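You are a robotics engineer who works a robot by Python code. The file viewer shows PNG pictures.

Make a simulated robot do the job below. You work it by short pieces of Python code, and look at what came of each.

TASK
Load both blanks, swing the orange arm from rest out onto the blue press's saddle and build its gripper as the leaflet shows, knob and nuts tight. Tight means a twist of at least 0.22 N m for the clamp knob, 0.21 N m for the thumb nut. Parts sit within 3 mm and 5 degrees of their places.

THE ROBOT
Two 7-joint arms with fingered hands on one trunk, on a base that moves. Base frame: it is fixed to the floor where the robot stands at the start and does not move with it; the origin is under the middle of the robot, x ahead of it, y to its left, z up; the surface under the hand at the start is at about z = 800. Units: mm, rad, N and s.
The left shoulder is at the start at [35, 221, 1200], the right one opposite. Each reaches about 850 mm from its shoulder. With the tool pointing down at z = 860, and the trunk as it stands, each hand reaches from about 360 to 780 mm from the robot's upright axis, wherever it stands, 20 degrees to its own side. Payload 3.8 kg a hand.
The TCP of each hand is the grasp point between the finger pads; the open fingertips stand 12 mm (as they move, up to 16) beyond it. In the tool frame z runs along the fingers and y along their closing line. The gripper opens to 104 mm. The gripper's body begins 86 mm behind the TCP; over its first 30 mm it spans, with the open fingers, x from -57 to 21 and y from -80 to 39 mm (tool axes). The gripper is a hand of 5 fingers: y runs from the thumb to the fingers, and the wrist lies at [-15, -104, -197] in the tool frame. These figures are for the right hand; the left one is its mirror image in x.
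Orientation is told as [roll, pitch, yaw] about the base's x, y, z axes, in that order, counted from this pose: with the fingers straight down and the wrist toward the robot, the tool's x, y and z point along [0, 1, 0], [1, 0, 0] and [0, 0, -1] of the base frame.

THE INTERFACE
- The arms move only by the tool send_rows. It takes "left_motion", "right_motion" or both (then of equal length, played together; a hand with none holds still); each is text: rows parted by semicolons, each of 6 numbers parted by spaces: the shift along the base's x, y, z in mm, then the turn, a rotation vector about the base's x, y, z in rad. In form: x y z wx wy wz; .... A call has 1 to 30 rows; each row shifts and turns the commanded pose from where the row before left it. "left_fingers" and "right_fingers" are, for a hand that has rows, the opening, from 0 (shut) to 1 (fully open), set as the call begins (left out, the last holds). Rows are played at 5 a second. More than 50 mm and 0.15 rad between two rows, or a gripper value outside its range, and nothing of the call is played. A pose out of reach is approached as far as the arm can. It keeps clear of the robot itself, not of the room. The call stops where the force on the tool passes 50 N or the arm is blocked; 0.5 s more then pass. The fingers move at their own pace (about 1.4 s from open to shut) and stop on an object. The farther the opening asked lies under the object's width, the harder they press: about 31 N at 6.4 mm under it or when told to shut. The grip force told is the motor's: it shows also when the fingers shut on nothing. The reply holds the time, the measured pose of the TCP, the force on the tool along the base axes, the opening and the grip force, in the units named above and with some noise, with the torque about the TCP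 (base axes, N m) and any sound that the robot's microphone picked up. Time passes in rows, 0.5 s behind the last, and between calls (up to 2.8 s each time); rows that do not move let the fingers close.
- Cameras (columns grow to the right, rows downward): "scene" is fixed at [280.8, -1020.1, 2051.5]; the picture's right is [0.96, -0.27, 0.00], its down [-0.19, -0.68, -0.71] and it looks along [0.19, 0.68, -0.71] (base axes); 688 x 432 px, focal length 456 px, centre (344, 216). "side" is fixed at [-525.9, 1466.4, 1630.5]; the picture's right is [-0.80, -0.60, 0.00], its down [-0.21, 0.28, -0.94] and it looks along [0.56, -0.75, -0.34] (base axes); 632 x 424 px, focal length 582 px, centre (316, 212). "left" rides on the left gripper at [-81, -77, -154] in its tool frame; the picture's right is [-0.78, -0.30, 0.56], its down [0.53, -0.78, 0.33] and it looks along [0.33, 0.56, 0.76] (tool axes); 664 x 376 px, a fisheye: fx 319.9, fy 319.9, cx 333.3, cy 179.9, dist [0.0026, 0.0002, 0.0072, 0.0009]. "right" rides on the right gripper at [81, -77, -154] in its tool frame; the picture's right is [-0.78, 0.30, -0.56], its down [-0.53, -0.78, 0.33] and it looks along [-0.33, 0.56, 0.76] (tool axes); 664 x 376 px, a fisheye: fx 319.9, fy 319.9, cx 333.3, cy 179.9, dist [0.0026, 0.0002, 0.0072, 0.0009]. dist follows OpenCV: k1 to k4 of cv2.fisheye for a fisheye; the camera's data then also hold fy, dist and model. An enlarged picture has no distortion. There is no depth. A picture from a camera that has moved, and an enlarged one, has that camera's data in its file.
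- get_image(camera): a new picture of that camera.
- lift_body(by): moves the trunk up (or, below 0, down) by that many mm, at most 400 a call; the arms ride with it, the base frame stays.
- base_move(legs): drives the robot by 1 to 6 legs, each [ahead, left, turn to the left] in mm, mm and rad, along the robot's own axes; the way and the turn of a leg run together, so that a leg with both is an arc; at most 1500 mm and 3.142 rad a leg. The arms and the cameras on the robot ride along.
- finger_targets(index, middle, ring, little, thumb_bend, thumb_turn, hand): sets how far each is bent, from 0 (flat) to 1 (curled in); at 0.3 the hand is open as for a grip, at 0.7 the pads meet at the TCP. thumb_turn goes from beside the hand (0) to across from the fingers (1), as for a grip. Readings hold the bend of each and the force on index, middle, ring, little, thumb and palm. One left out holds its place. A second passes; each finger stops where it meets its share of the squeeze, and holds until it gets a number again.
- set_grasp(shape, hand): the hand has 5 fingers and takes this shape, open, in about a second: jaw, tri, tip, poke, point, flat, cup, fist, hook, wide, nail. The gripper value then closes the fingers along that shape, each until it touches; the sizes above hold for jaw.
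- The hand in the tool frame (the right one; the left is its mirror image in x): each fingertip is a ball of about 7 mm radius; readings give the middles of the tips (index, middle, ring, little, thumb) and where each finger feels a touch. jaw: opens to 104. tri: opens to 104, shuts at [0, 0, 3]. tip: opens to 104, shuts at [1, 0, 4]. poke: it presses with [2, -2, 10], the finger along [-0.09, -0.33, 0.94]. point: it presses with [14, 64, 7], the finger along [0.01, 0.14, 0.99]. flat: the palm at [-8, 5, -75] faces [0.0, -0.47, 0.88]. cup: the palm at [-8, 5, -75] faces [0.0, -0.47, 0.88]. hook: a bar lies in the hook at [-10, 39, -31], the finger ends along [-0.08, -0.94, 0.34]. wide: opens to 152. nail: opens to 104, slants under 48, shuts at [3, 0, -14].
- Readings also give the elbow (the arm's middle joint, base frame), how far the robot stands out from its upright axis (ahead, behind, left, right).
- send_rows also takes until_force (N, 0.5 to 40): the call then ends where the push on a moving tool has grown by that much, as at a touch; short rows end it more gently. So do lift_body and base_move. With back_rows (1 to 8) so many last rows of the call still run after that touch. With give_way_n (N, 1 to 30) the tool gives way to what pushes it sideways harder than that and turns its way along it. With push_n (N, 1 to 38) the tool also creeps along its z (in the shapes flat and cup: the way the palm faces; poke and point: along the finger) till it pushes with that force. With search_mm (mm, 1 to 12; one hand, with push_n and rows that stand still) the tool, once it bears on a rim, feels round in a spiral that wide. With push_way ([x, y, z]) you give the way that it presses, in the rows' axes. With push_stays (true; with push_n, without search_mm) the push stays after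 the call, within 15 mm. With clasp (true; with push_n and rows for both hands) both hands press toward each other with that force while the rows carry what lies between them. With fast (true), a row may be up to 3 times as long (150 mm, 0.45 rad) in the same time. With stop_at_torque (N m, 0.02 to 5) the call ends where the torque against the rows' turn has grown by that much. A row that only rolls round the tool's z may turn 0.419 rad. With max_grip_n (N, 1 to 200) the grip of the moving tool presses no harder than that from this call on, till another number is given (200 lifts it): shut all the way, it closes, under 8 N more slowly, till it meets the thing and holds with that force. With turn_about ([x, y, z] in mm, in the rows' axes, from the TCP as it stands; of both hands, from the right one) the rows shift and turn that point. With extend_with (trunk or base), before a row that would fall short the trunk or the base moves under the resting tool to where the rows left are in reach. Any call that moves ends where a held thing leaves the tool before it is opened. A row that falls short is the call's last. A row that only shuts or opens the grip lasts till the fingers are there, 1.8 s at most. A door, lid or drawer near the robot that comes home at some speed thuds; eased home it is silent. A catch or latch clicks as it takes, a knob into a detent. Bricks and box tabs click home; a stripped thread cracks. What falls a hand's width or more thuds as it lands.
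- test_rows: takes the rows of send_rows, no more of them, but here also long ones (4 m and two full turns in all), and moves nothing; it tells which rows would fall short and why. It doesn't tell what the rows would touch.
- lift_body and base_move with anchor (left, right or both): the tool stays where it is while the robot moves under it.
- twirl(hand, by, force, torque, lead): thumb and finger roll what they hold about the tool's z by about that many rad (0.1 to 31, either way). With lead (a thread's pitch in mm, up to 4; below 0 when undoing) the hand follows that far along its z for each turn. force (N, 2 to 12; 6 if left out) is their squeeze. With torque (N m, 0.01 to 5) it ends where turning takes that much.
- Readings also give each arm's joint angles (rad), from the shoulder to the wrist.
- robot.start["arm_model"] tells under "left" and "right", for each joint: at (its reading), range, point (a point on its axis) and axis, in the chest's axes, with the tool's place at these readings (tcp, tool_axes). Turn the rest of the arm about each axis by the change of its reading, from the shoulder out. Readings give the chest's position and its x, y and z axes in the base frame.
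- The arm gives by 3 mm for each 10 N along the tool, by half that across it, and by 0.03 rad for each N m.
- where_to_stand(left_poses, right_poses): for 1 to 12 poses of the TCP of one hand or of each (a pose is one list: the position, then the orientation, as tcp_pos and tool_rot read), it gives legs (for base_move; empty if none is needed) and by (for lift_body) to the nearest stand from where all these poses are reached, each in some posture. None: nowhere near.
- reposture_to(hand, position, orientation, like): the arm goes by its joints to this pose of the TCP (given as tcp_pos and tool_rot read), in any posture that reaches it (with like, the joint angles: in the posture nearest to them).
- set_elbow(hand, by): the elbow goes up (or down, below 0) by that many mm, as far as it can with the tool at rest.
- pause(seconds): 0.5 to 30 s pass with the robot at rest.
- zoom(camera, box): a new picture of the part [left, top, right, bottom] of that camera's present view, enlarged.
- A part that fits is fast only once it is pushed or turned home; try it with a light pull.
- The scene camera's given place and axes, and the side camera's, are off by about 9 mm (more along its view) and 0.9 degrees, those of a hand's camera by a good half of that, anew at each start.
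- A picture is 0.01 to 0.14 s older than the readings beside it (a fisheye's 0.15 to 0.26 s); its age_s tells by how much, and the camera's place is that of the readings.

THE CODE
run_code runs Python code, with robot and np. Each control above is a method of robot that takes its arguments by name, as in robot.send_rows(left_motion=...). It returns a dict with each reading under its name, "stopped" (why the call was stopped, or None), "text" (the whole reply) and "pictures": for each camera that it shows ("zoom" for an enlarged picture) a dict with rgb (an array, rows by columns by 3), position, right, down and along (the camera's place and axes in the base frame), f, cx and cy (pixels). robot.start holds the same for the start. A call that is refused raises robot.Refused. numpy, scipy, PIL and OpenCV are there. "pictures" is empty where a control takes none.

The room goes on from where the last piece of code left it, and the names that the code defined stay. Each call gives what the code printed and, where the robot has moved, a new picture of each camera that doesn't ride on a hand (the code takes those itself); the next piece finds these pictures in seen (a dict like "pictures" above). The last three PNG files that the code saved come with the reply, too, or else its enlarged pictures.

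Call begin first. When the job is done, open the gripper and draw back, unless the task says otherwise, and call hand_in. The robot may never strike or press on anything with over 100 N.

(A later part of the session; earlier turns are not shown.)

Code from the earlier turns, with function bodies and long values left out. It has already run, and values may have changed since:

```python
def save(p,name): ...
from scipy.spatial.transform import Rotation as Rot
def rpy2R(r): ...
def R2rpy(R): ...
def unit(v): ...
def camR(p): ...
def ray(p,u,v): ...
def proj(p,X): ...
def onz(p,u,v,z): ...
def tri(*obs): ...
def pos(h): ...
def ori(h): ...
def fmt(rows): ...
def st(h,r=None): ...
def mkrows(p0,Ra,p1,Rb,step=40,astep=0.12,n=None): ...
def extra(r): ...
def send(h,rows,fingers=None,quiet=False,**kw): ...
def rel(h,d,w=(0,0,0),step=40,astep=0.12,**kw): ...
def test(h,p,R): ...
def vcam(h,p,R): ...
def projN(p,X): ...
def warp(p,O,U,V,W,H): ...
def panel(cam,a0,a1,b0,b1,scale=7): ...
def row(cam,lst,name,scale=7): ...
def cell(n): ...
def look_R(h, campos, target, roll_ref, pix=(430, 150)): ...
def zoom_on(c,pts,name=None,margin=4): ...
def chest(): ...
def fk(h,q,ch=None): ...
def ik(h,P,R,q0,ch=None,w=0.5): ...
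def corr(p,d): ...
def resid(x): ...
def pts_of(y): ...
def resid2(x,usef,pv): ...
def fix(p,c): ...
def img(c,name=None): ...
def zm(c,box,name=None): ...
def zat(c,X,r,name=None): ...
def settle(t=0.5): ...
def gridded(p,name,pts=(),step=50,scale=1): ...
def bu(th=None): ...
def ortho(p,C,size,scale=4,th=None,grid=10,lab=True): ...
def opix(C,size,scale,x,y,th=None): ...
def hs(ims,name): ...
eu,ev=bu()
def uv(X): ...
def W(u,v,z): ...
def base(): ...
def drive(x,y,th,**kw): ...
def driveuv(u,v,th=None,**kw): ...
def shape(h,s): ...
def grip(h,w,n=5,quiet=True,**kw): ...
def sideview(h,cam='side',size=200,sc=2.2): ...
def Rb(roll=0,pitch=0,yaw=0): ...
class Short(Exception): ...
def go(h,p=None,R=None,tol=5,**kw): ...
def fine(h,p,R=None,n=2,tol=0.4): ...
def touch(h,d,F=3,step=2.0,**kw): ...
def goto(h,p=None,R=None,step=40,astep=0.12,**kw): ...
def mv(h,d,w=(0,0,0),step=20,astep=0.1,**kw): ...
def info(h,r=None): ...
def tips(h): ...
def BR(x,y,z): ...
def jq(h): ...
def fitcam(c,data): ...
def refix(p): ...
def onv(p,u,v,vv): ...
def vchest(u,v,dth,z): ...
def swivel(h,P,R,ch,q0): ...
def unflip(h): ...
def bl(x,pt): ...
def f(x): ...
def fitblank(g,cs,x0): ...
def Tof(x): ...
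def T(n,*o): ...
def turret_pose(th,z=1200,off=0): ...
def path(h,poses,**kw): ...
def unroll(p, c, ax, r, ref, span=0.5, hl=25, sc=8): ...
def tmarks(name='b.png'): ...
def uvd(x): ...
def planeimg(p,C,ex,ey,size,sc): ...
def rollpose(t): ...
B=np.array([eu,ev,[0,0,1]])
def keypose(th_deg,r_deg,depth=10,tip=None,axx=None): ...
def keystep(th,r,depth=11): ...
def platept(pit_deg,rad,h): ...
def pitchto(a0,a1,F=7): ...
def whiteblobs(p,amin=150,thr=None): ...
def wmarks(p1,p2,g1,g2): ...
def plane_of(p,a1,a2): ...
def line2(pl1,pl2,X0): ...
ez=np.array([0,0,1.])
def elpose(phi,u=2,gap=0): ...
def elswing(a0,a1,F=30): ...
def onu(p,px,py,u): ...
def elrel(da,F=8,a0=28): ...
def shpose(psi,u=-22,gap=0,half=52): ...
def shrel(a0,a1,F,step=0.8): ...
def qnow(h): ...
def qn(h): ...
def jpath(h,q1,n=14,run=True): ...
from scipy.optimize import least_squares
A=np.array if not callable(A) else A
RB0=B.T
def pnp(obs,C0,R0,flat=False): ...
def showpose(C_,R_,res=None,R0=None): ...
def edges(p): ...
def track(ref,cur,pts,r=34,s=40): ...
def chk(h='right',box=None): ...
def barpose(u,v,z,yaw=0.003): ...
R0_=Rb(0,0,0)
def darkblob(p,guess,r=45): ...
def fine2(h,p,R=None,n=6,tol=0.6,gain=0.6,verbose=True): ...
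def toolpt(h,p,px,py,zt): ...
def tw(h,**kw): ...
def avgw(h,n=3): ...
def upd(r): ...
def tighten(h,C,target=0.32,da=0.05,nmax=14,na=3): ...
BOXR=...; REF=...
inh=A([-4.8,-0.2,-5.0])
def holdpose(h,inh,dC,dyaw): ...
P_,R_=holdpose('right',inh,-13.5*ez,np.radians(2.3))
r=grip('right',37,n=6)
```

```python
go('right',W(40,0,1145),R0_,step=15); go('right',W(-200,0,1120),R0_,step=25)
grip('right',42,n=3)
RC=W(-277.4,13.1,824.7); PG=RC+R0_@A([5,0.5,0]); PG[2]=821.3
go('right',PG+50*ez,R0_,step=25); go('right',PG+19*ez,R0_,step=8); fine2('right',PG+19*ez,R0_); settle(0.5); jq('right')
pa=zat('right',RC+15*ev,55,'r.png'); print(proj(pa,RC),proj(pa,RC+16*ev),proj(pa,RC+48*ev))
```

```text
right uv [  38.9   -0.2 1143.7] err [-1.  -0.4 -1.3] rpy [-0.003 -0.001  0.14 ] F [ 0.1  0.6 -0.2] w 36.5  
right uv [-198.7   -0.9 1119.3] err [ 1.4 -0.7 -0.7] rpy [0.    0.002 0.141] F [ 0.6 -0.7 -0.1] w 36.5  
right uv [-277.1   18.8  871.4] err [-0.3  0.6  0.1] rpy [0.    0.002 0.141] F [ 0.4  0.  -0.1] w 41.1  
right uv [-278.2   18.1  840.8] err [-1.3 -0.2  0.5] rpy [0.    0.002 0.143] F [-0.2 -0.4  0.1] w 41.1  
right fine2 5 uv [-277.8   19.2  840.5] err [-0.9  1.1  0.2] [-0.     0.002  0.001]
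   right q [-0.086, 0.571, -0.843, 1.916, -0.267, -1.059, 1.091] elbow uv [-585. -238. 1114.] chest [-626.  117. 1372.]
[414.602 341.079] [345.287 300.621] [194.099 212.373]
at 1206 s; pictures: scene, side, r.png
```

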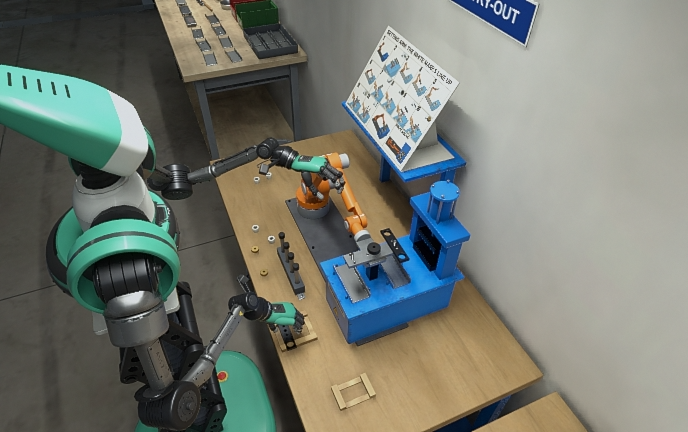

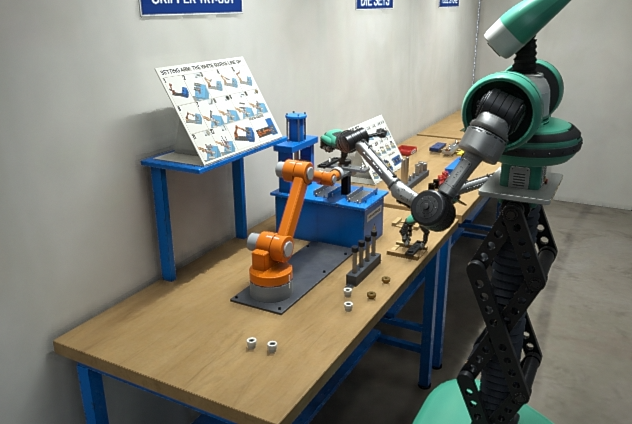

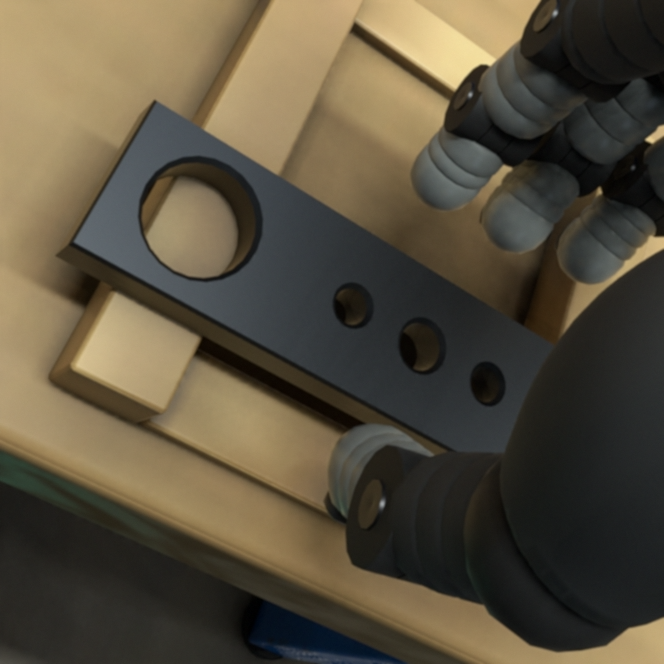

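```python
r=touch('right',-2.3*ev+0.7*eu-19.2*ez,F=3,step=2); settle(0.5); info('right')
if not r['stopped']:
    if abs(pos('right')[2]-821.3)>1: mv('right',[0,0,821.3-pos('right')[2]],step=2)
    zpick=pos('right')[2]
    grip('right',15,n=8,max_grip_n=12); info('right'); tips('right')
    mv('right',[0,0,9],step=3); settle(0.5); tips('right')
    REF1=REF; REF=zm('right',BOXR,'r.png'); t_=track(REF1,REF,[(352,273),(416,316)]); print(t_); HP=[(352+t_[0][0],273+t_[0][1]),(416+t_[1][0],316+t_[1][1])]
```

```text
right touch uv [-275.    16.4  820.5] F [-0.1 -0.2  0.4] M [ 0.02  0.02 -0.02] ff [0.0, 0.0, 0.1, 0.0, 0.0, 0.0] None 
right uv [-275.2   16.   820.4] rpy [0.    0.002 0.141] F [-0.5  0.1 -0.4] M [-0.01  0.    0.01] w 41.1 g 0.0 ff [0.0, 0.1, 0.0, 0.0, 0.0, 0.0] 
right uv [-275.2   16.   820.3] rpy [0.    0.002 0.143] F [ 0.  -0.2 -0.5] M [ 0.   -0.02 -0.01] w 22.2 g 11.6 ff [7.1, 2.8, 1.1, 0.8, 11.9, 0.1] 
  tips [[6.1, 18.5, 4.7], [-11.4, 17.4, 4.3], [-27.5, 17.9, 0.2], [-42.9, 14.0, -11.8], [0.0, -21.1, 3.0]] touch [[5.6, 14.9, 3.4], [-11.1, 12.6, 2.3], [-27.5, 12.8, -0.4], [-43.2, 11.7, -7.3], [-0.5, -16.5, 3.0]]
right uv [-276.    16.2  829.8] rpy [-0.001  0.002  0.143] F [ 0.01 -0.49  0.57] M [-0.07  0.02 -0.04] w 15.1 g 6.2 ff [4.9, 0.1, 0.0, 3.5, 7.5, 0.0] 
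  tips [[6.3, 11.2, 3.5], [-11.2, 14.4, 3.8], [-27.2, 14.7, 0.1], [-42.9, 13.1, -11.8], [-0.5, -15.4, 3.0]] touch [[8.3, 18.8, -20.6], None, None, [-42.0, 10.3, -9.4], [-2.5, -13.7, -7.1]]
[(-12, 12, 0.19), (38, 3, 0.37)]
at 1214 s; pictures: scene, side, r.png
```

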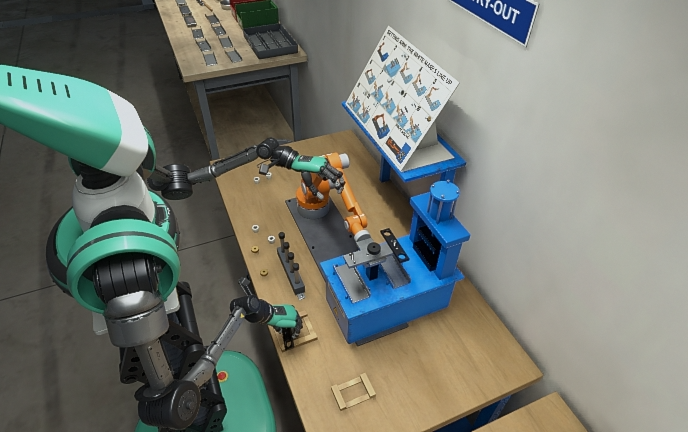

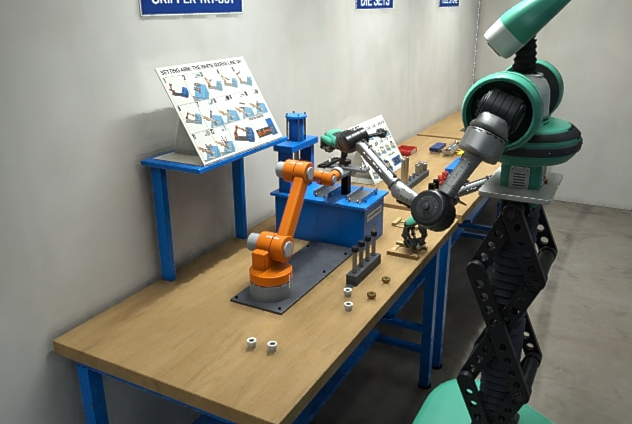

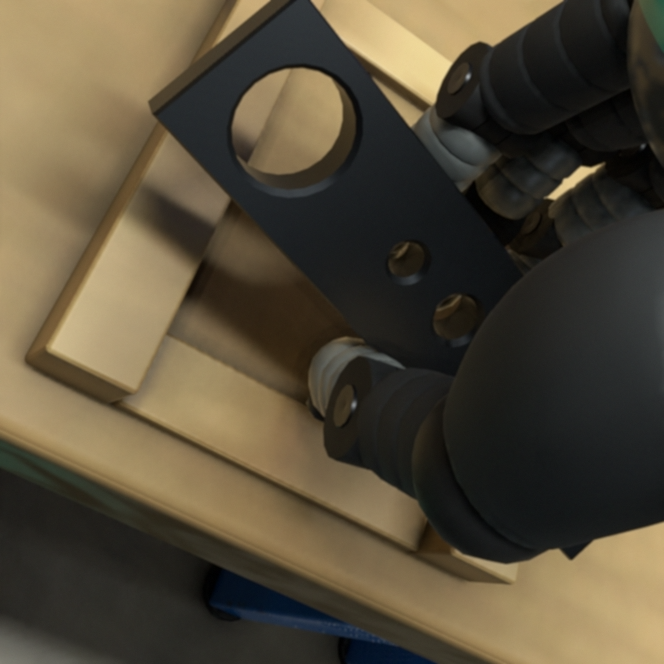

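```python
ps=zat('side',pos('right'),90,'s.png'); pq=zat('scene',pos('right'),110,'q.png'); info('right'); tips('right')
```

```text
right uv [-275.9   16.4  829.7] rpy [0.    0.002 0.143] F [ 0.5 -0.3  0.7] M [-0.05  0.    0.02] w 15.7 g 3.7 ff [1.1, 0.0, 0.1, 2.2, 2.2, 0.1] 
  tips [[6.3, 11.2, 3.5], [-11.2, 14.4, 3.8], [-27.2, 14.7, 0.1], [-42.9, 13.1, -11.8], [-0.5, -15.4, 3.0]] touch [[8.3, 18.8, -20.6], None, None, [-42.0, 10.3, -9.4], [-2.5, -13.7, -7.1]]
at 1214 s; pictures: s.png, q.png
```

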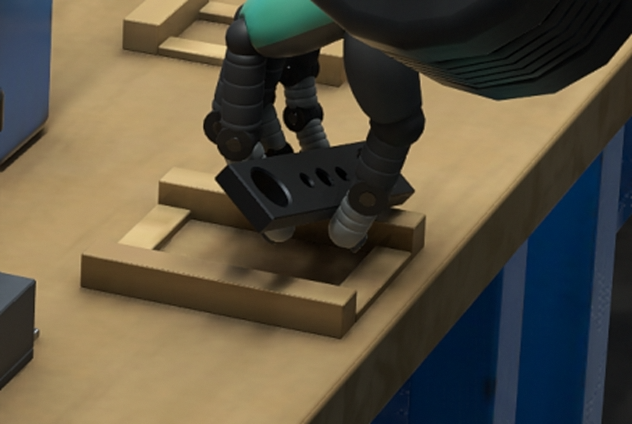

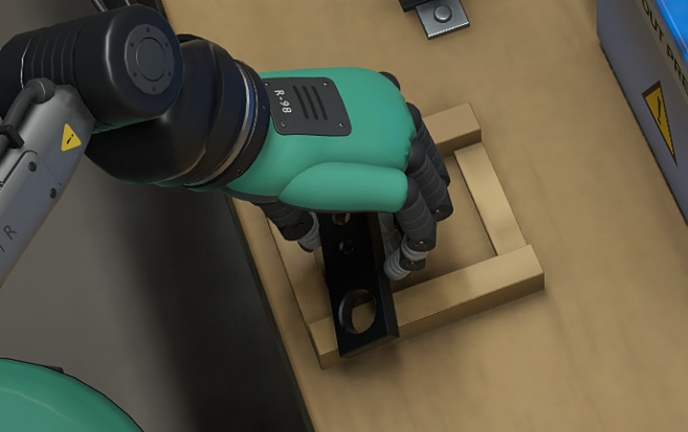

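```python
touch('right',4*eu-10*ez,F=3,step=1.5); tips('right')
for w in (22,28,34,42):
    r=grip('right',w,n=3); info('right',r)
ps=zat('side',pos('right'),90,'s.png'); pa=zm('right',BOXR,'r.png')
```

```text
right touch uv [-270.7   16.9  820.4] F [0.5 0.1 0.2] M [-0.04 -0.02  0.  ] ff [0.3, 0.0, 0.1, 0.1, 0.7, 0.0] None 
  tips [[6.6, 11.0, 4.1], [-11.2, 14.4, 3.8], [-28.1, 15.3, 0.4], [-43.0, 15.6, -12.5], [0.1, -16.1, 2.4]] touch [None, None, None, None, [-1.0, -10.1, -0.7]]
right uv [-270.7   16.9  820.6] rpy [0.    0.002 0.141] F [ 0.09  0.09 -0.08] M [ 0.   -0.02 -0.02] w 20.3 g 0.0 ff [0.2, 0.0, 0.0, 0.0, 0.0, 0.0] 
right uv [-270.8   16.9  820.5] rpy [0.    0.002 0.141] F [-0.21 -0.12 -0.4 ] M [ 0.02  0.01 -0.04] w 26.6 g 0.1 ff [0.4, 0.1, 0.1, 0.1, 0.3, 0.1] 
right uv [-270.8   17.   820.6] rpy [0.    0.002 0.141] F [0.11 0.1  0.02] M [-0.01  0.    0.  ] w 32.4 g 0.1 ff [0.1, 0.0, 0.0, 0.0, 0.0, 0.0] 
right uv [-270.8   17.   820.6] rpy [0.    0.002 0.141] F [0.23 0.02 0.  ] M [-0.05  0.   -0.03] w 39.9 g 0.0 ff [0.0, 0.1, 0.0, 0.0, 0.1, 0.1]
at 1220 s; pictures: scene, side, s.png, r.png
```

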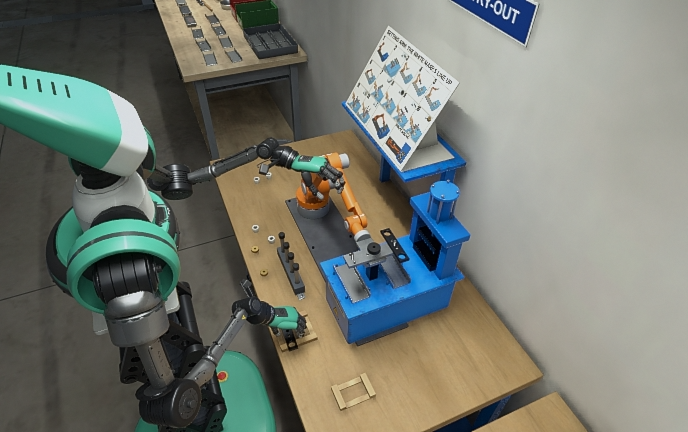

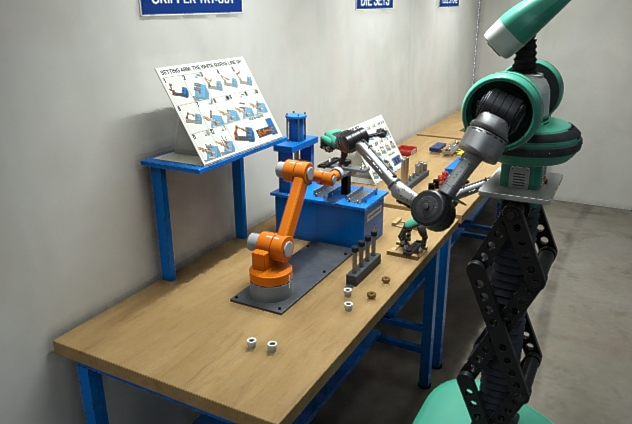

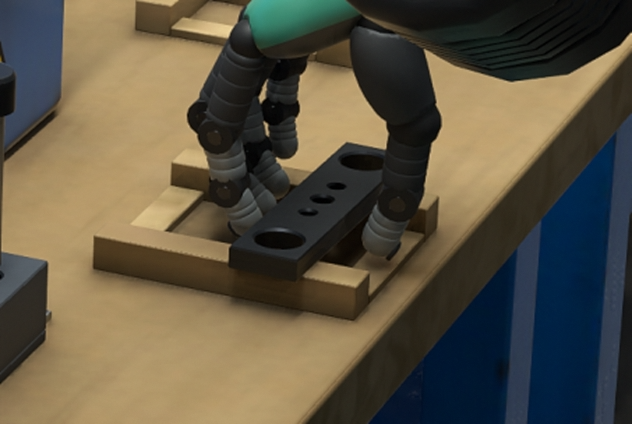

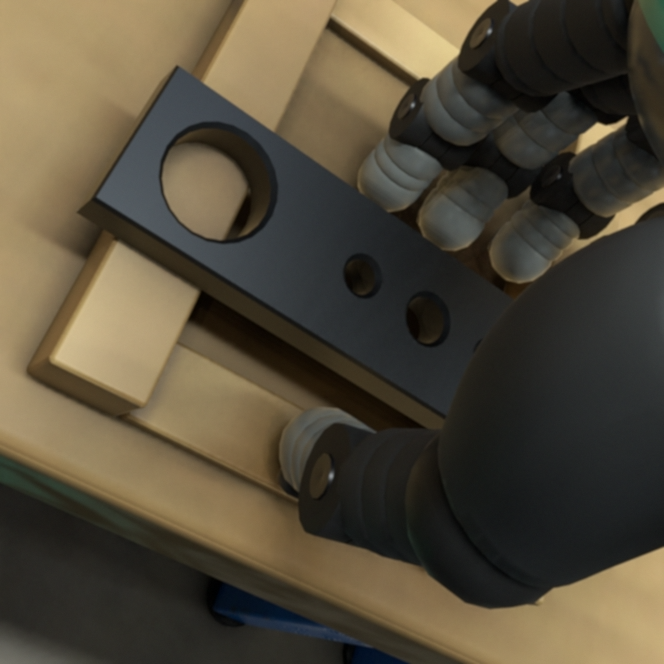

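```python
settle(0.5); pa=zm('right',BOXR)
X=[onz(pa,*q,825.0) for q in [(427.5,319),(362.5,275.5),(219,182)]]; print([uv(x).round(1) for x in X])
d=X[2]-X[0]; yawr=np.arctan2(-d@eu,d@ev); print(np.degrees(yawr))
RG=Rb(0,0,yawr*0.5); PG=X[0]+RG@A([5,0.5,0]); PG[2]=823.5
mv('right',[0,0,8],step=4); go('right',PG+6*ez,RG,step=4); mv('right',PG-pos('right'),step=2); fine2('right',PG,RG,n=3,tol=0.8)
zpick=pos('right')[2]
grip('right',15,n=8,max_grip_n=11); info('right'); tips('right')
```

```text
[array([-272.7,    9. ,  825. ]), array([-272.,   25.,  825.]), array([-271. ,   57.2,  825. ])]
-1.9487065887832202
right uv [-271.5   16.8  829. ] rpy [0.002 0.002 0.143] F [0.17 0.18 0.23] M [ 0.01 -0.06  0.02] w 39.9 g 0.1 ff [0.0, 0.0, 0.0, 0.0, 0.0, 0.0] 
right uv [-273.3   14.4  828. ] err [-1.2  0.2 -1.5] rpy [ 0.    -0.005  0.118] F [ 0.3 -0.3 -0.2] w 39.7  
right uv [-270.1   13.7  825.2] rpy [ 0.    -0.005  0.118] F [-0.18  0.12 -0.06] M [0.01 0.   0.02] w 39.7 g 0.0 ff [0.1, 0.1, 0.0, 0.1, 0.0, 0.0] 
right fine2 2 uv [-271.7   14.3  823.5] err [0.4 0.4 0. ] [0.002 0.005 0.004]
right uv [-271.8   14.4  823.3] rpy [0.003 0.005 0.127] F [ 1.3 -0.1 -0.6] M [0.01 0.01 0.04] w 25.8 g 11.3 ff [6.3, 2.1, 1.7, 0.0, 10.0, 0.0] 
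  tips [[5.7, 21.1, 5.1], [-11.3, 20.3, 4.2], [-28.0, 19.6, -0.1], [-43.3, 18.4, -11.9], [1.3, -19.7, 2.8]] touch [[6.3, 16.1, 3.0], [-10.9, 16.1, 3.3], [-26.8, 13.6, 0.1], None, [-0.3, -13.6, 2.9]]
at 1228 s; pictures: scene, side, 1629_zoom.png
```

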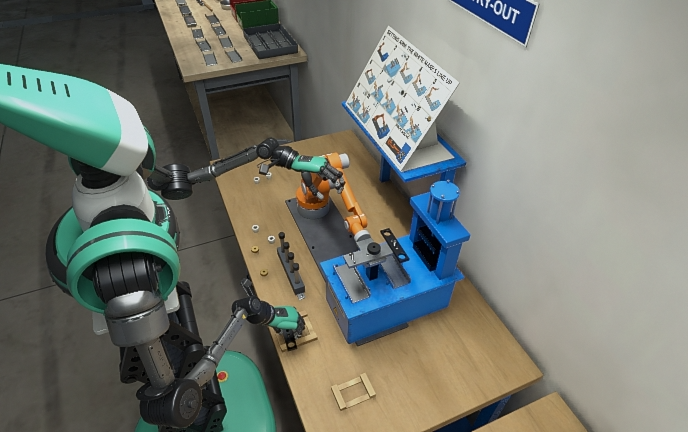

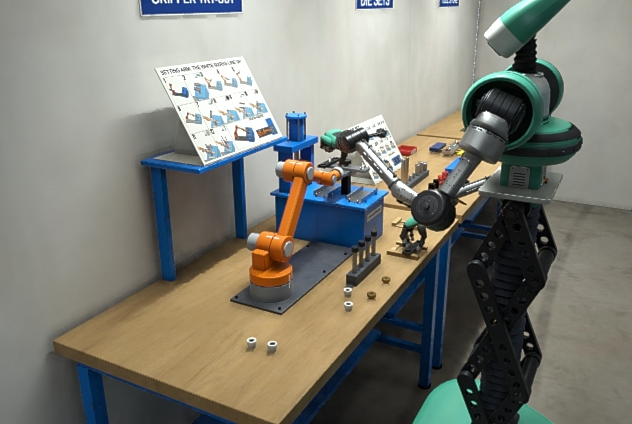

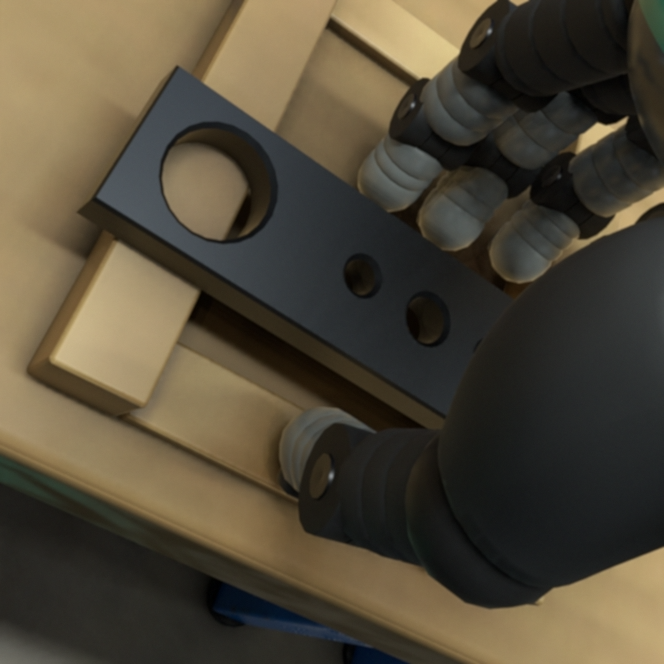

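```python
mv('right',[0,0,9],step=3); settle(0.5); tips('right')
REF=zm('right',BOXR,'r.png'); t_=track(REF1,REF,[(352,273),(416,316)]); print(t_); HP=[(352+t_[0][0],273+t_[0][1]),(416+t_[1][0],316+t_[1][1])]
ps=zat('side',pos('right'),60,'s.png')
```

```text
right uv [-272.4   15.1  831.7] rpy [0.003 0.005 0.127] F [ 0.17 -0.03 -1.  ] M [-0.01  0.04  0.03] w 25.8 g 10.8 ff [6.1, 1.9, 2.0, 0.0, 10.1, 0.0] 
  tips [[5.7, 21.1, 5.1], [-11.3, 20.3, 4.2], [-28.0, 19.6, -0.1], [-43.3, 18.4, -11.9], [0.2, -19.6, 3.1]] touch [[5.4, 16.3, 4.2], [-11.2, 15.4, 4.2], [-27.5, 14.0, -0.2], None, [-0.2, -15.1, 2.8]]
[(-6, -3, 0.9), (-7, -2, 0.77)]
at 1230 s; pictures: scene, side, r.png, s.png
```

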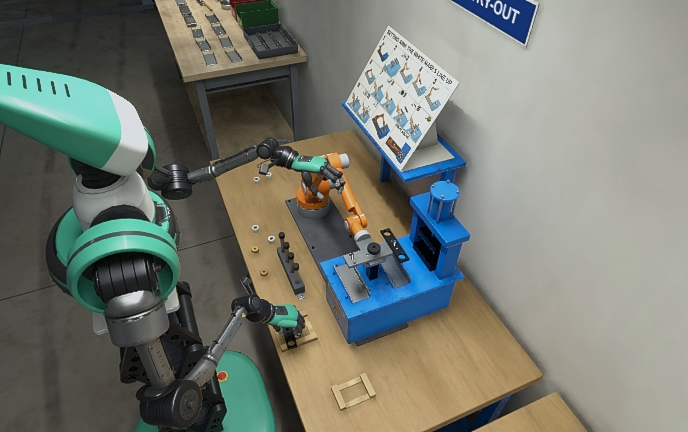

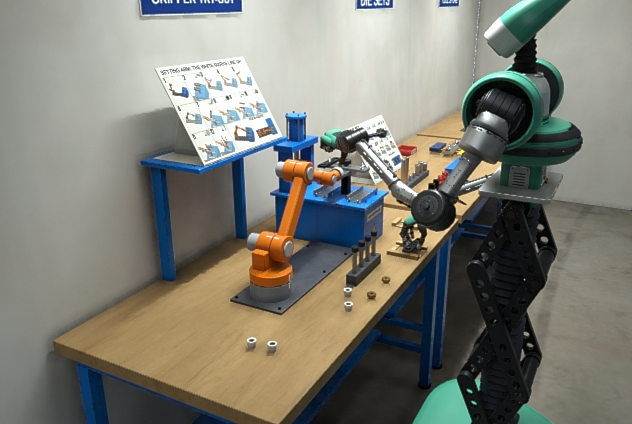

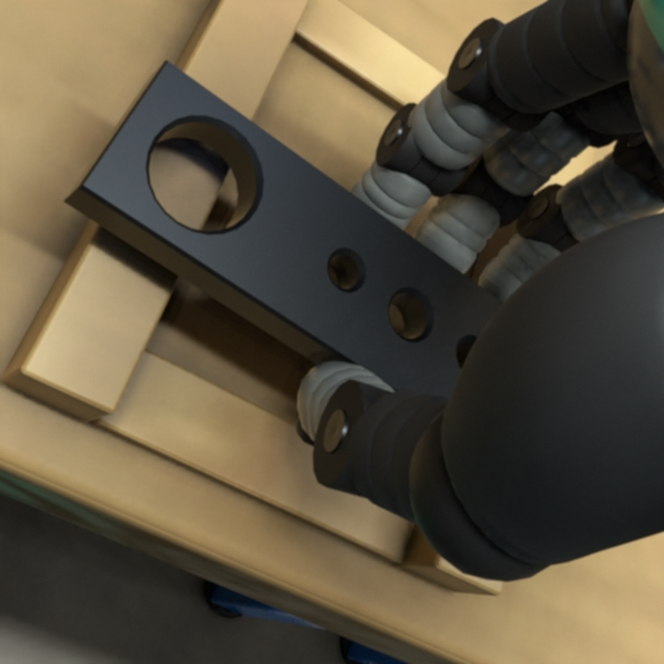

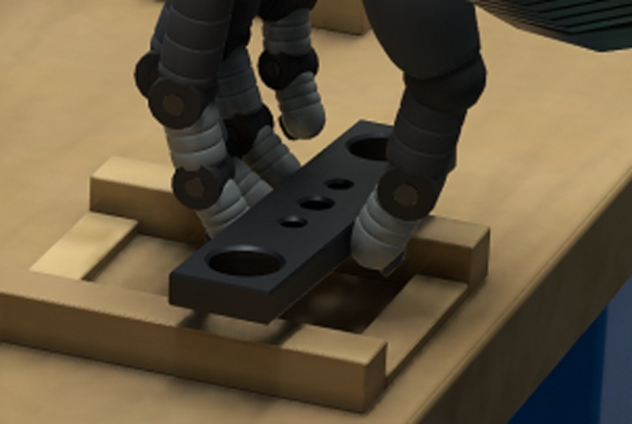

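```python
RN=Rb(0,0,0.035); ok=True
for P_ in (W(-245,15,880),W(-220,10,970),W(-205,5,1060),W(-160,5,1132),W(-66,5,1126)):
    go('right',P_,RN,step=11); c,m=chk()
    if m>7: ok=False; break
jq('right')
settle(0.5); pa=zat('right',pos('right')-12*ez+12*ev,62,'r.png'); pb=zat('left',W(-66,5,1108),62,'l.png'); img('left','l2.png')
```

```text
right uv [-245.5   14.5  880.2] err [-0.4 -0.6  0.2] rpy [-0.002 -0.003  0.17 ] F [ 0.9  0.  -1. ] w 25.8  
   shift [(0, 0, 0.85), (1, 0, 0.71)] ff [6.1, 2.0, 2.0, 0.1, 10.1, 0.1] w 25.8
right uv [-216.7    8.6  970.1] err [ 3.4 -0.9  0.1] rpy [ 0.    -0.004  0.179] F [ 0.3  0.1 -0.4] w 23.8  
   shift [(0, 5, 0.73), (0, 4, 0.55)] ff [5.5, 1.8, 2.2, 0.0, 9.3, 0.0] w 23.8
right uv [-208.9    6.8 1061.1] err [-4.1  1.3  1.1] rpy [-0.003  0.007  0.181] F [ 1.1 -0.7 -1.4] w 24.0  
   shift [(-2, 3, 0.76), (0, 4, 0.42)] ff [5.6, 1.9, 2.0, 0.1, 9.4, 0.1] w 24.0
right uv [-158.6    5.2 1133. ] err [1.3 0.4 1. ] rpy [ 0.    -0.004  0.171] F [ 0.2 -1.1  0.5] w 24.0  
   shift [(-2, 3, 0.63), (0, 3, 0.43)] ff [5.5, 2.3, 1.7, 0.0, 9.4, 0.0] w 24.0
right uv [ -65.2    3.  1123.8] err [ 1.1 -1.8 -2.2] rpy [ 0.    -0.004  0.171] F [ 0.   0.2 -1. ] w 24.0  
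   shift [(-1, 2, 0.76), (1, 3, 0.44)] ff [6.1, 1.7, 1.2, 0.0, 9.2, 0.0] w 24.0
   right q [0.66, 0.4, -0.585, 1.826, 0.351, -1.592, 0.609] elbow uv [-397. -201. 1172.] chest [-626.  118. 1374.]
at 1242 s; pictures: scene, side, r.png, l.png, l2.png
```

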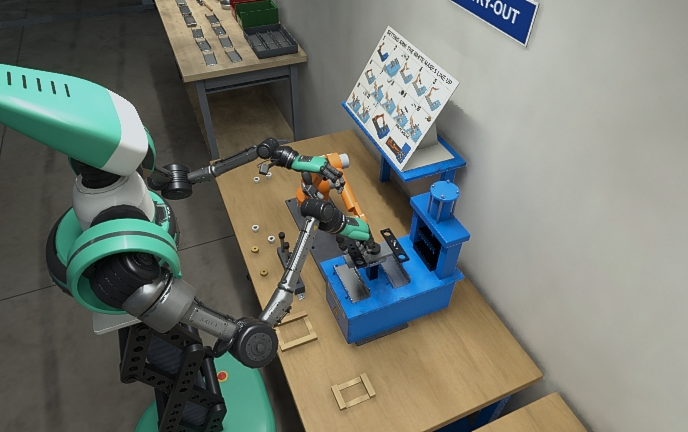

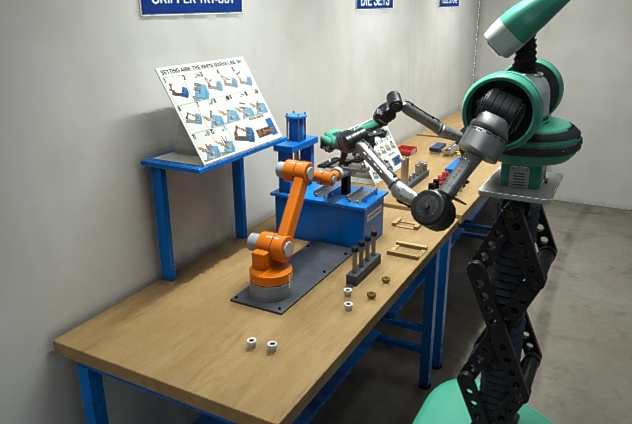

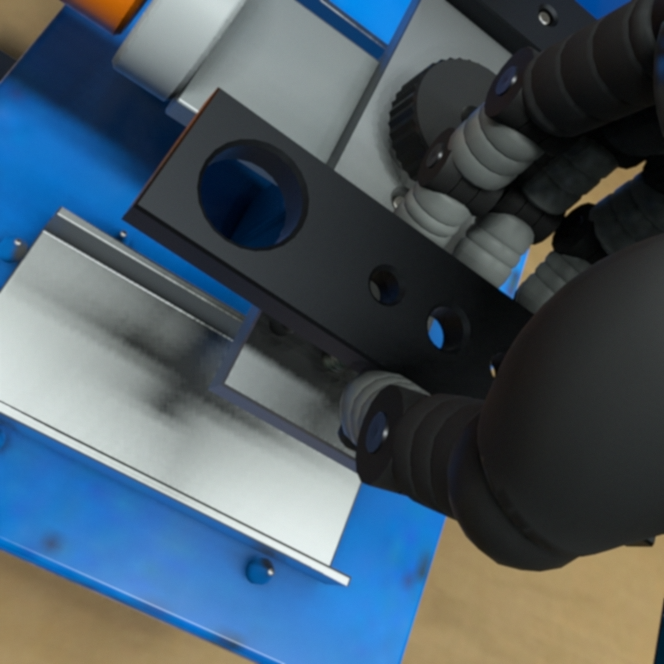

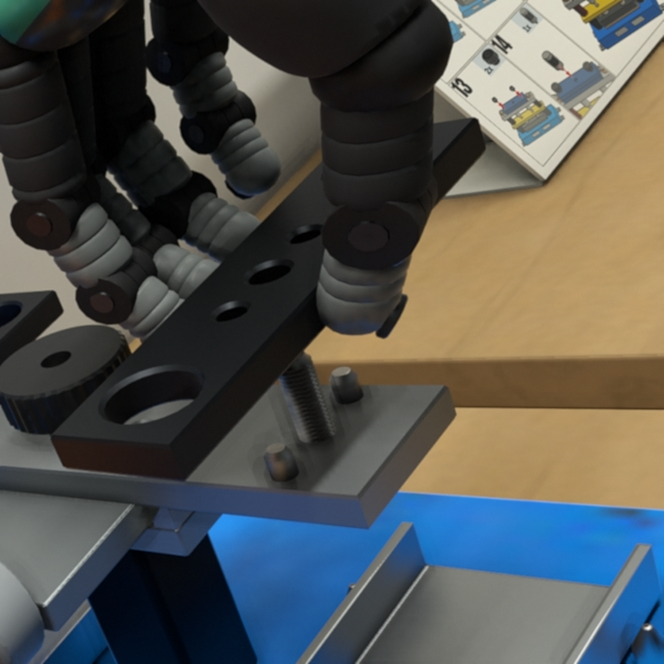

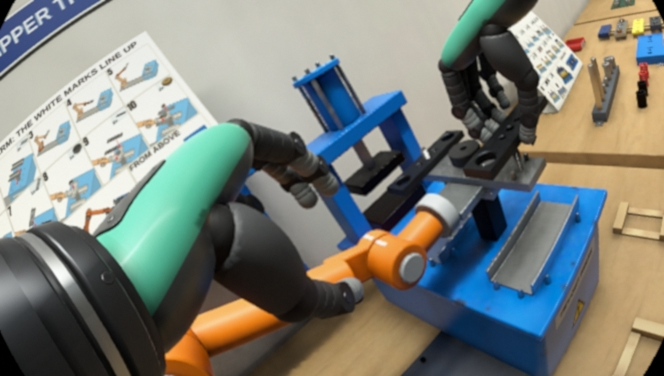

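```python
def relfit(objA,objB,CA,CBb,cams):
    # A: fixed part (flat, known pose CA), B: held part; each camera gets a small image shift
    def f(x):
        RBq=Rot.from_rotvec(x[3:6]).as_matrix()@RB0; out=[]
        for p,m,a_,b_ in objA: k=[id(c) for c in cams].index(id(p)); out.append(proj(p,CA+RA_@A(m))+x[6+2*k:8+2*k]-A([a_,b_]))
        for p,m,a_,b_ in objB: k=[id(c) for c in cams].index(id(p)); out.append(proj(p,CBb+x[:3]+RBq@A(m))+x[6+2*k:8+2*k]-A([a_,b_]))
        return np.concatenate(out+[x[6:]*0.01])
    s=least_squares(f,np.zeros(6+2*len(cams))); x=s.x
    print('rel',(B@(CBb+x[:3]-CA)).round(1),'deg',np.degrees(B@x[3:6]).round(2),'shifts',x[6:].round(1),'rms',np.sqrt(np.mean(s.fun**2)).round(2),np.abs(s.fun).max().round(1)); return CBb+x[:3]-CA,x[3:6]
RA_=Rot.from_rotvec([0,0,np.radians(-0.3)]).as_matrix()@RB0
CN=W(-66.5,1.1,1081.6)
oA=[(pa,(-18.5,22,0),225,385),(pb,(0,16,8),275,449),(pb,(0,-16,8),342,372),(pb,(0,0,0),318,436),(pb,(-18.5,22,0),360,496),(pb,(-18.5,-22,0),445,385)]
oB=[(pa,(0,0,0),448,328),(pa,(0,16,0),386,285),(pa,(0,48,0),252.5,194.5),(pa,(15,64.3,0),219,88),(pa,(-15,64.3,0),137,204),
    (pb,(0,0,0),270,272),(pb,(0,16,0),232,311),(pb,(0,-16,0),308,234),(pb,(0,48,0),152,395),(pb,(-15,64.3,0),172,446),(pb,(15,64.3,0),52,435),(pb,(-15,-64.3,0),477,118)]
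d,w=relfit(oA,oB,CN,W(-66,0,1128),[pa,pb])
print('in hand',ori('right').T@(CN+d-pos('right')))
for q in [(225,385),(262,312),(335,168),(355,458)]: print(uv(onz(pa,*q,1081.6)).round(1))
```

```text
rel [-0.1 -1.9 45.5] deg [-1.35  0.82 -2.56] shifts [ 1.5 -2.2  1.5  2.7] rms 1.18 2.6
in hand [-3.69  -1.452 -3.308]
[ -84.5   22.6 1081.6]
[ -65.7   22.5 1081.6]
[ -22.    22.2 1081.6]
[ -84.5  -13.6 1081.6]
at 1242 s; pictures: none, as the robot has not moved
```

```python
inh=ori('right').T@(CN+d-pos('right'))
P_,R_=holdpose('right',inh,-9*ez+1.8*ev,np.radians(2.2)); R_=Rot.from_rotvec(eu*np.radians(1.0)).as_matrix()@R_
go('right',P_,R_,step=4); fine2('right',P_,R_); settle(0.5)
pb=zat('left',W(-66,5,1100),50,'l0.png')
touch('right',-25*ez,F=3,step=1.0); settle(0.5); info('right'); tips('right')
pa=zat('right',pos('right')-5*ez+12*ev,62,'r.png'); pb=zat('left',W(-60,5,1095),55,'l.png')
```

```text
right uv [ -65.4    4.3 1115.2] err [ 0.  -0.5  0.4] rpy [ 0.015 -0.005  0.205] F [ 1.2  0.2 -0.7] w 24.0  
right fine2 5 uv [ -66.1    4.2 1114.2] err [-0.7 -0.6 -0.6] [-0.002 -0.    -0.004]
right touch uv [ -66.     3.7 1093.1] F [0.6 0.7 0.1] M [-0.01 -0.05 -0.02] ff [6.7, 2.3, 1.1, 0.1, 9.1, 0.0] stopped in row 25 (right hand): the force on the tool changed by as much as was asked; the commanded pose now lies on the row's line, as far along as the tool got stopped in row 25 (right hand): the force on the tool changed by as much as was asked; the commanded pose now lies on the row's line, as far along as the tool got
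right uv [ -65.9    3.7 1093.1] rpy [ 0.015 -0.007  0.205] F [ 1.1  0.3 -1. ] M [ 0.04 -0.01  0.  ] w 24.6 g 11.1 ff [7.2, 2.2, 1.2, 0.0, 9.1, 0.0] 
  tips [[5.9, 20.6, 4.4], [-10.3, 20.5, 2.6], [-28.0, 18.8, 0.3], [-43.3, 18.4, -11.9], [0.1, -20.3, 3.4]] touch [[7.2, 17.5, 5.5], [-9.9, 15.0, 3.1], [-27.3, 13.6, -0.2], None, [-0.5, -14.8, 2.2]]
at 1254 s; pictures: scene, side, l0.png, r.png, l.png
```

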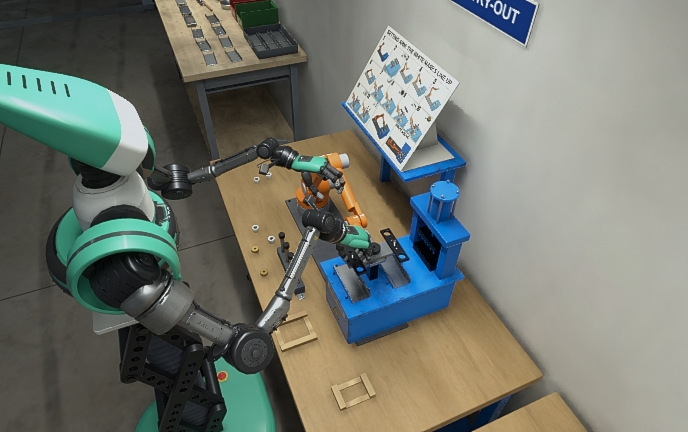

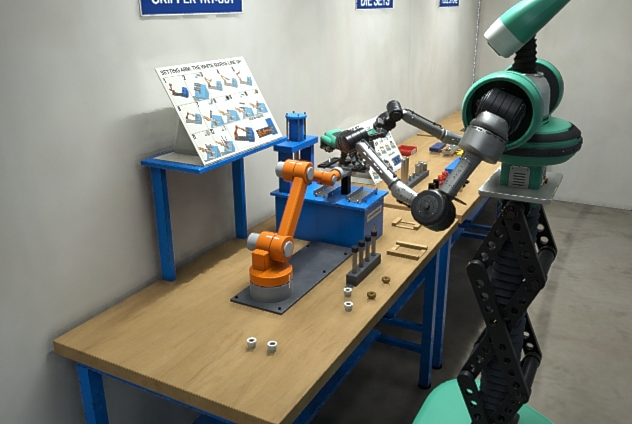

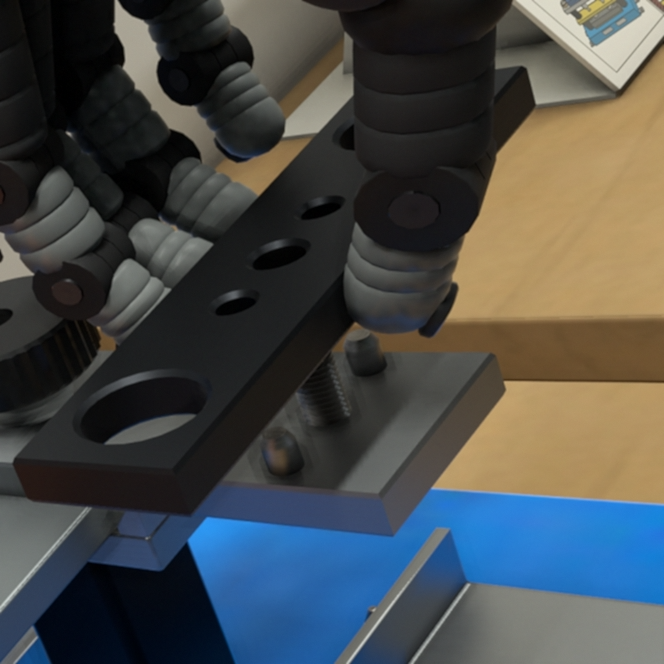

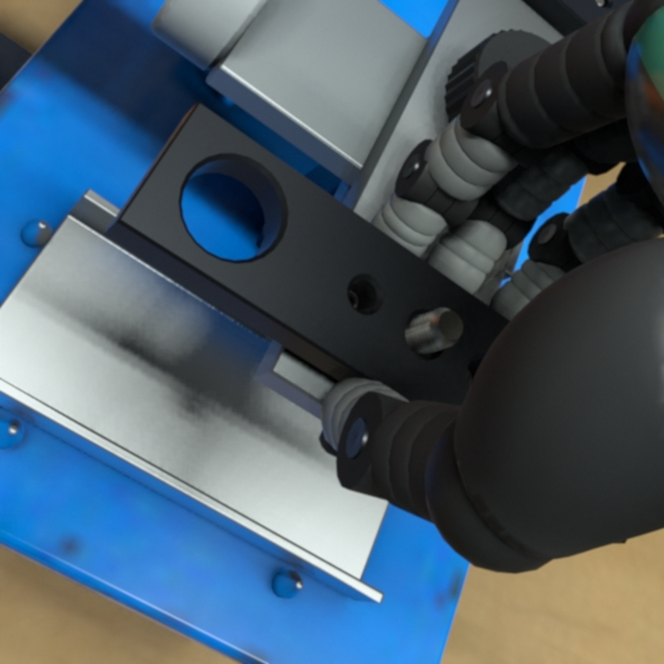

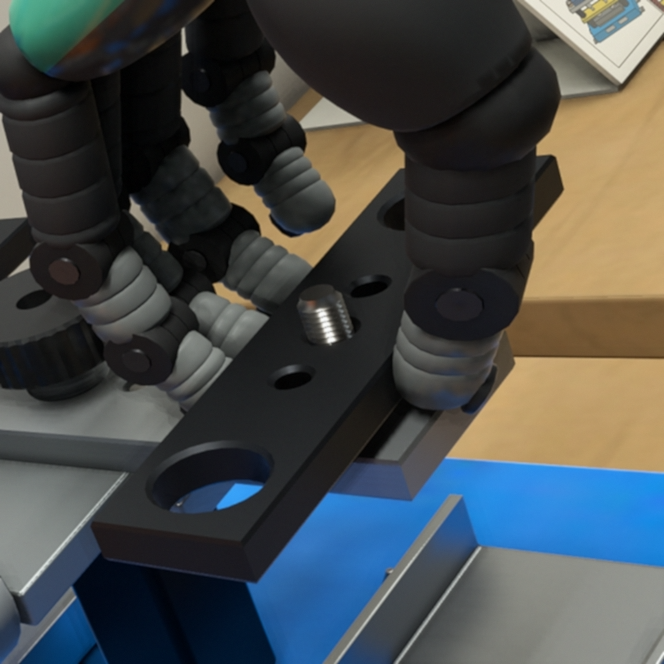

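```python
r=grip('right',35,n=6); info('right',r); tips('right')
touch('right',12*ez-1*eu,F=3,step=2); mv('right',[0,0,30],step=6)
go('right',W(-50,-45,1165),R0_,step=12); settle(0.5)
pa=zat('right',W(0,0,1091),110,'r.png'); pb=zat('left',W(0,5,1090),110,'l.png')
```

```text
right uv [ -68.7    6.  1092.6] rpy [ 0.015 -0.006  0.204] F [-2.25 -0.59  0.64] M [ 0.04 -0.07 -0.06] w 34.5 g 0.0 ff [0.5, 4.1, 0.0, 0.0, 0.0, 0.0] 
  tips [[6.3, 25.1, 4.3], [-10.6, 24.9, 4.1], [-27.6, 23.8, 0.0], [-42.3, 23.6, -12.1], [0.2, -25.3, 3.4]] touch [[10.3, 26.8, 12.0], [-9.8, 49.1, -11.6], None, None, None]
right touch uv [ -67.3    5.3 1103.5] F [ 0.9 -0.1  0. ] M [ 0.    0.   -0.02] ff [0.0, 0.1, 0.0, 0.0, 0.1, 0.0] None 
right uv [ -66.5    6.3 1135.2] rpy [ 0.012 -0.005  0.213] F [-0.35  0.1   0.14] M [-0.03 -0.02 -0.01] w 34.0 g 0.0 ff [0.0, 0.1, 0.0, 0.0, 0.0, 0.0] 
right uv [ -49.   -45.8 1164.9] err [ 1.1 -0.7 -0.1] rpy [0.011 0.001 0.142] F [ 0.4  0.4 -0.2] w 34.0
at 1262 s; pictures: scene, side, r.png, l.png
```

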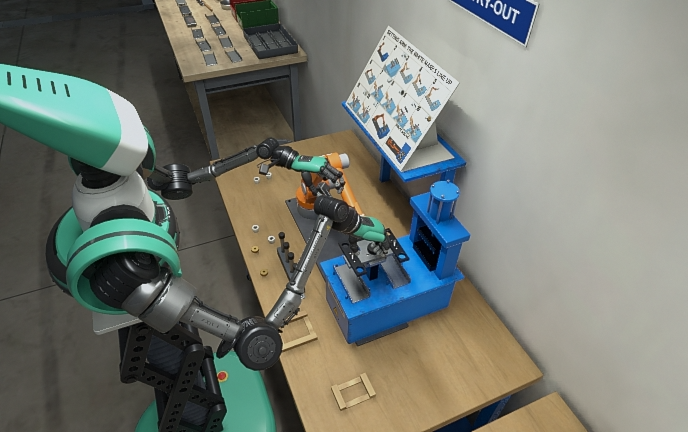

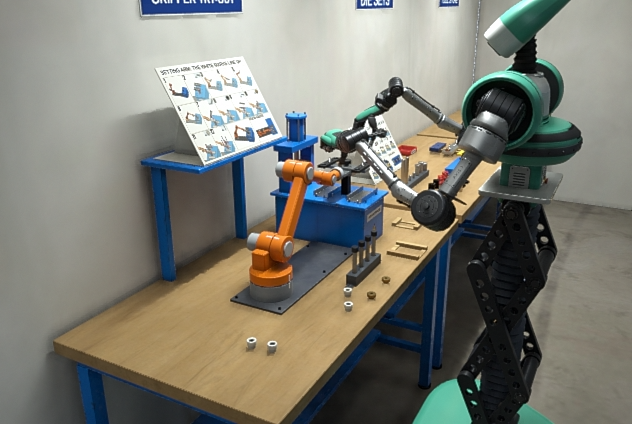

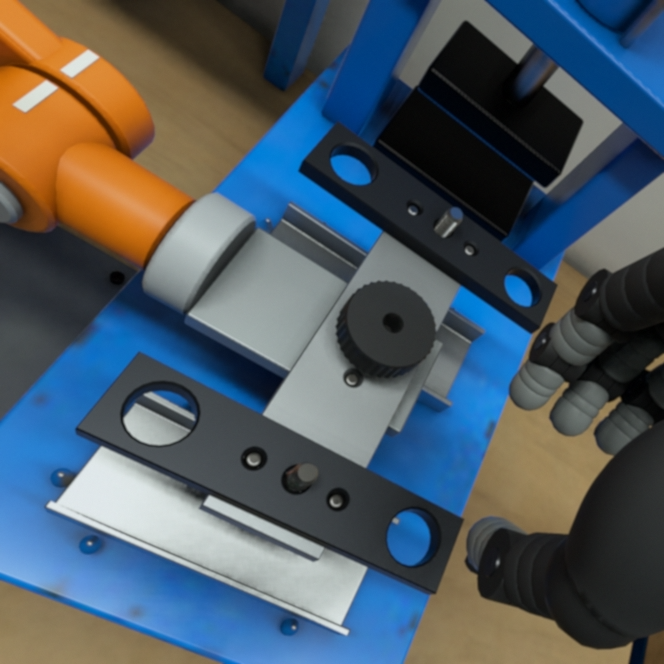

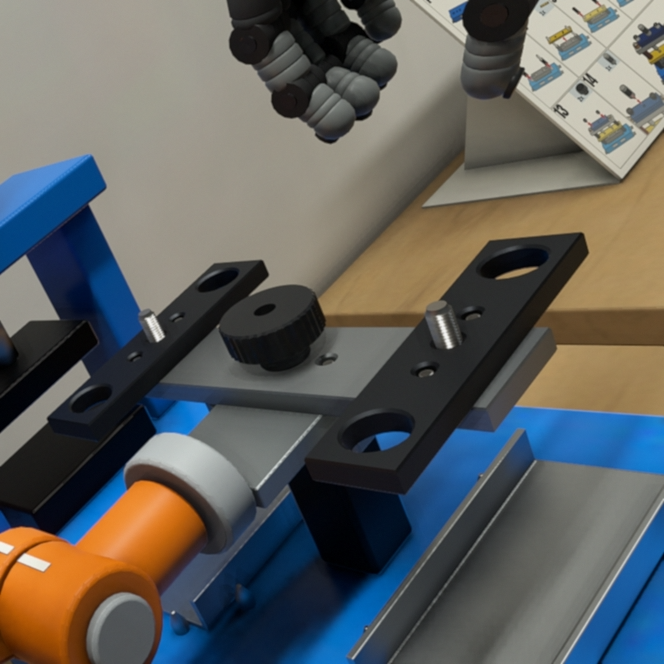

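```python
go('right',W(-170,-90,1150),Rb(0,-0.3,0.1),step=25)
go('left',W(-190,380,1130),Rb(0,-0.2,-0.1),step=25); jq('left')
driveuv(-575,-10)
shape('left','tip'); grip('left',42,n=4)
go('left',W(-275,300,1000),R0_,step=25)
go('left',W(-273,330,885),R0_,step=20); settle(0.5); jq('left')
pa=zat('left',W(-273,270,814),25); pa2=zat('left',W(-274,385,814),25); img('left','l.png')
hs([pa['rgb'],pa2['rgb']],'a.png'); pk=zat('side',W(-273,270,808),25,'k.png')
```

```text
right uv [-171.6  -90.4 1151. ] err [-1.5 -0.7  1. ] rpy [-0.005 -0.296  0.235] F [0.1 0.3 0.4] w 34.0  
left uv [-190.9  379.7 1131. ] err [-0.8 -0.5  1. ] rpy [-0.004 -0.203  0.038] F [ 0.   0.8 -0.4] w 55.0  
   left q [-0.18, 0.684, 0.148, 2.426, 0.557, -1.316, 0.339] elbow uv [-598.  527. 1149.] chest [-626.  118. 1375.]
base [  36.6   -305.2      0.144] uv [-575.426  -10.001    0.   ]  None
left uv [-274.5  300.6  999.7] err [ 0.4  0.6 -0.3] rpy [-0.002 -0.001  0.14 ] F [ 0.1 -0.4 -0.5] w 42.6  
left uv [-272.5  329.3  883.8] err [ 0.6 -0.6 -1.2] rpy [-0.002 -0.002  0.14 ] F [-0.6 -1.  -0.3] w 42.6  
   left q [-0.658, 0.513, 0.176, 2.051, 0.443, -0.768, 0.127] elbow uv [-698.  358. 1156.] chest [-605.   -9. 1374.]
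at 1276 s; pictures: scene, side, l.png, a.png, k.png
```

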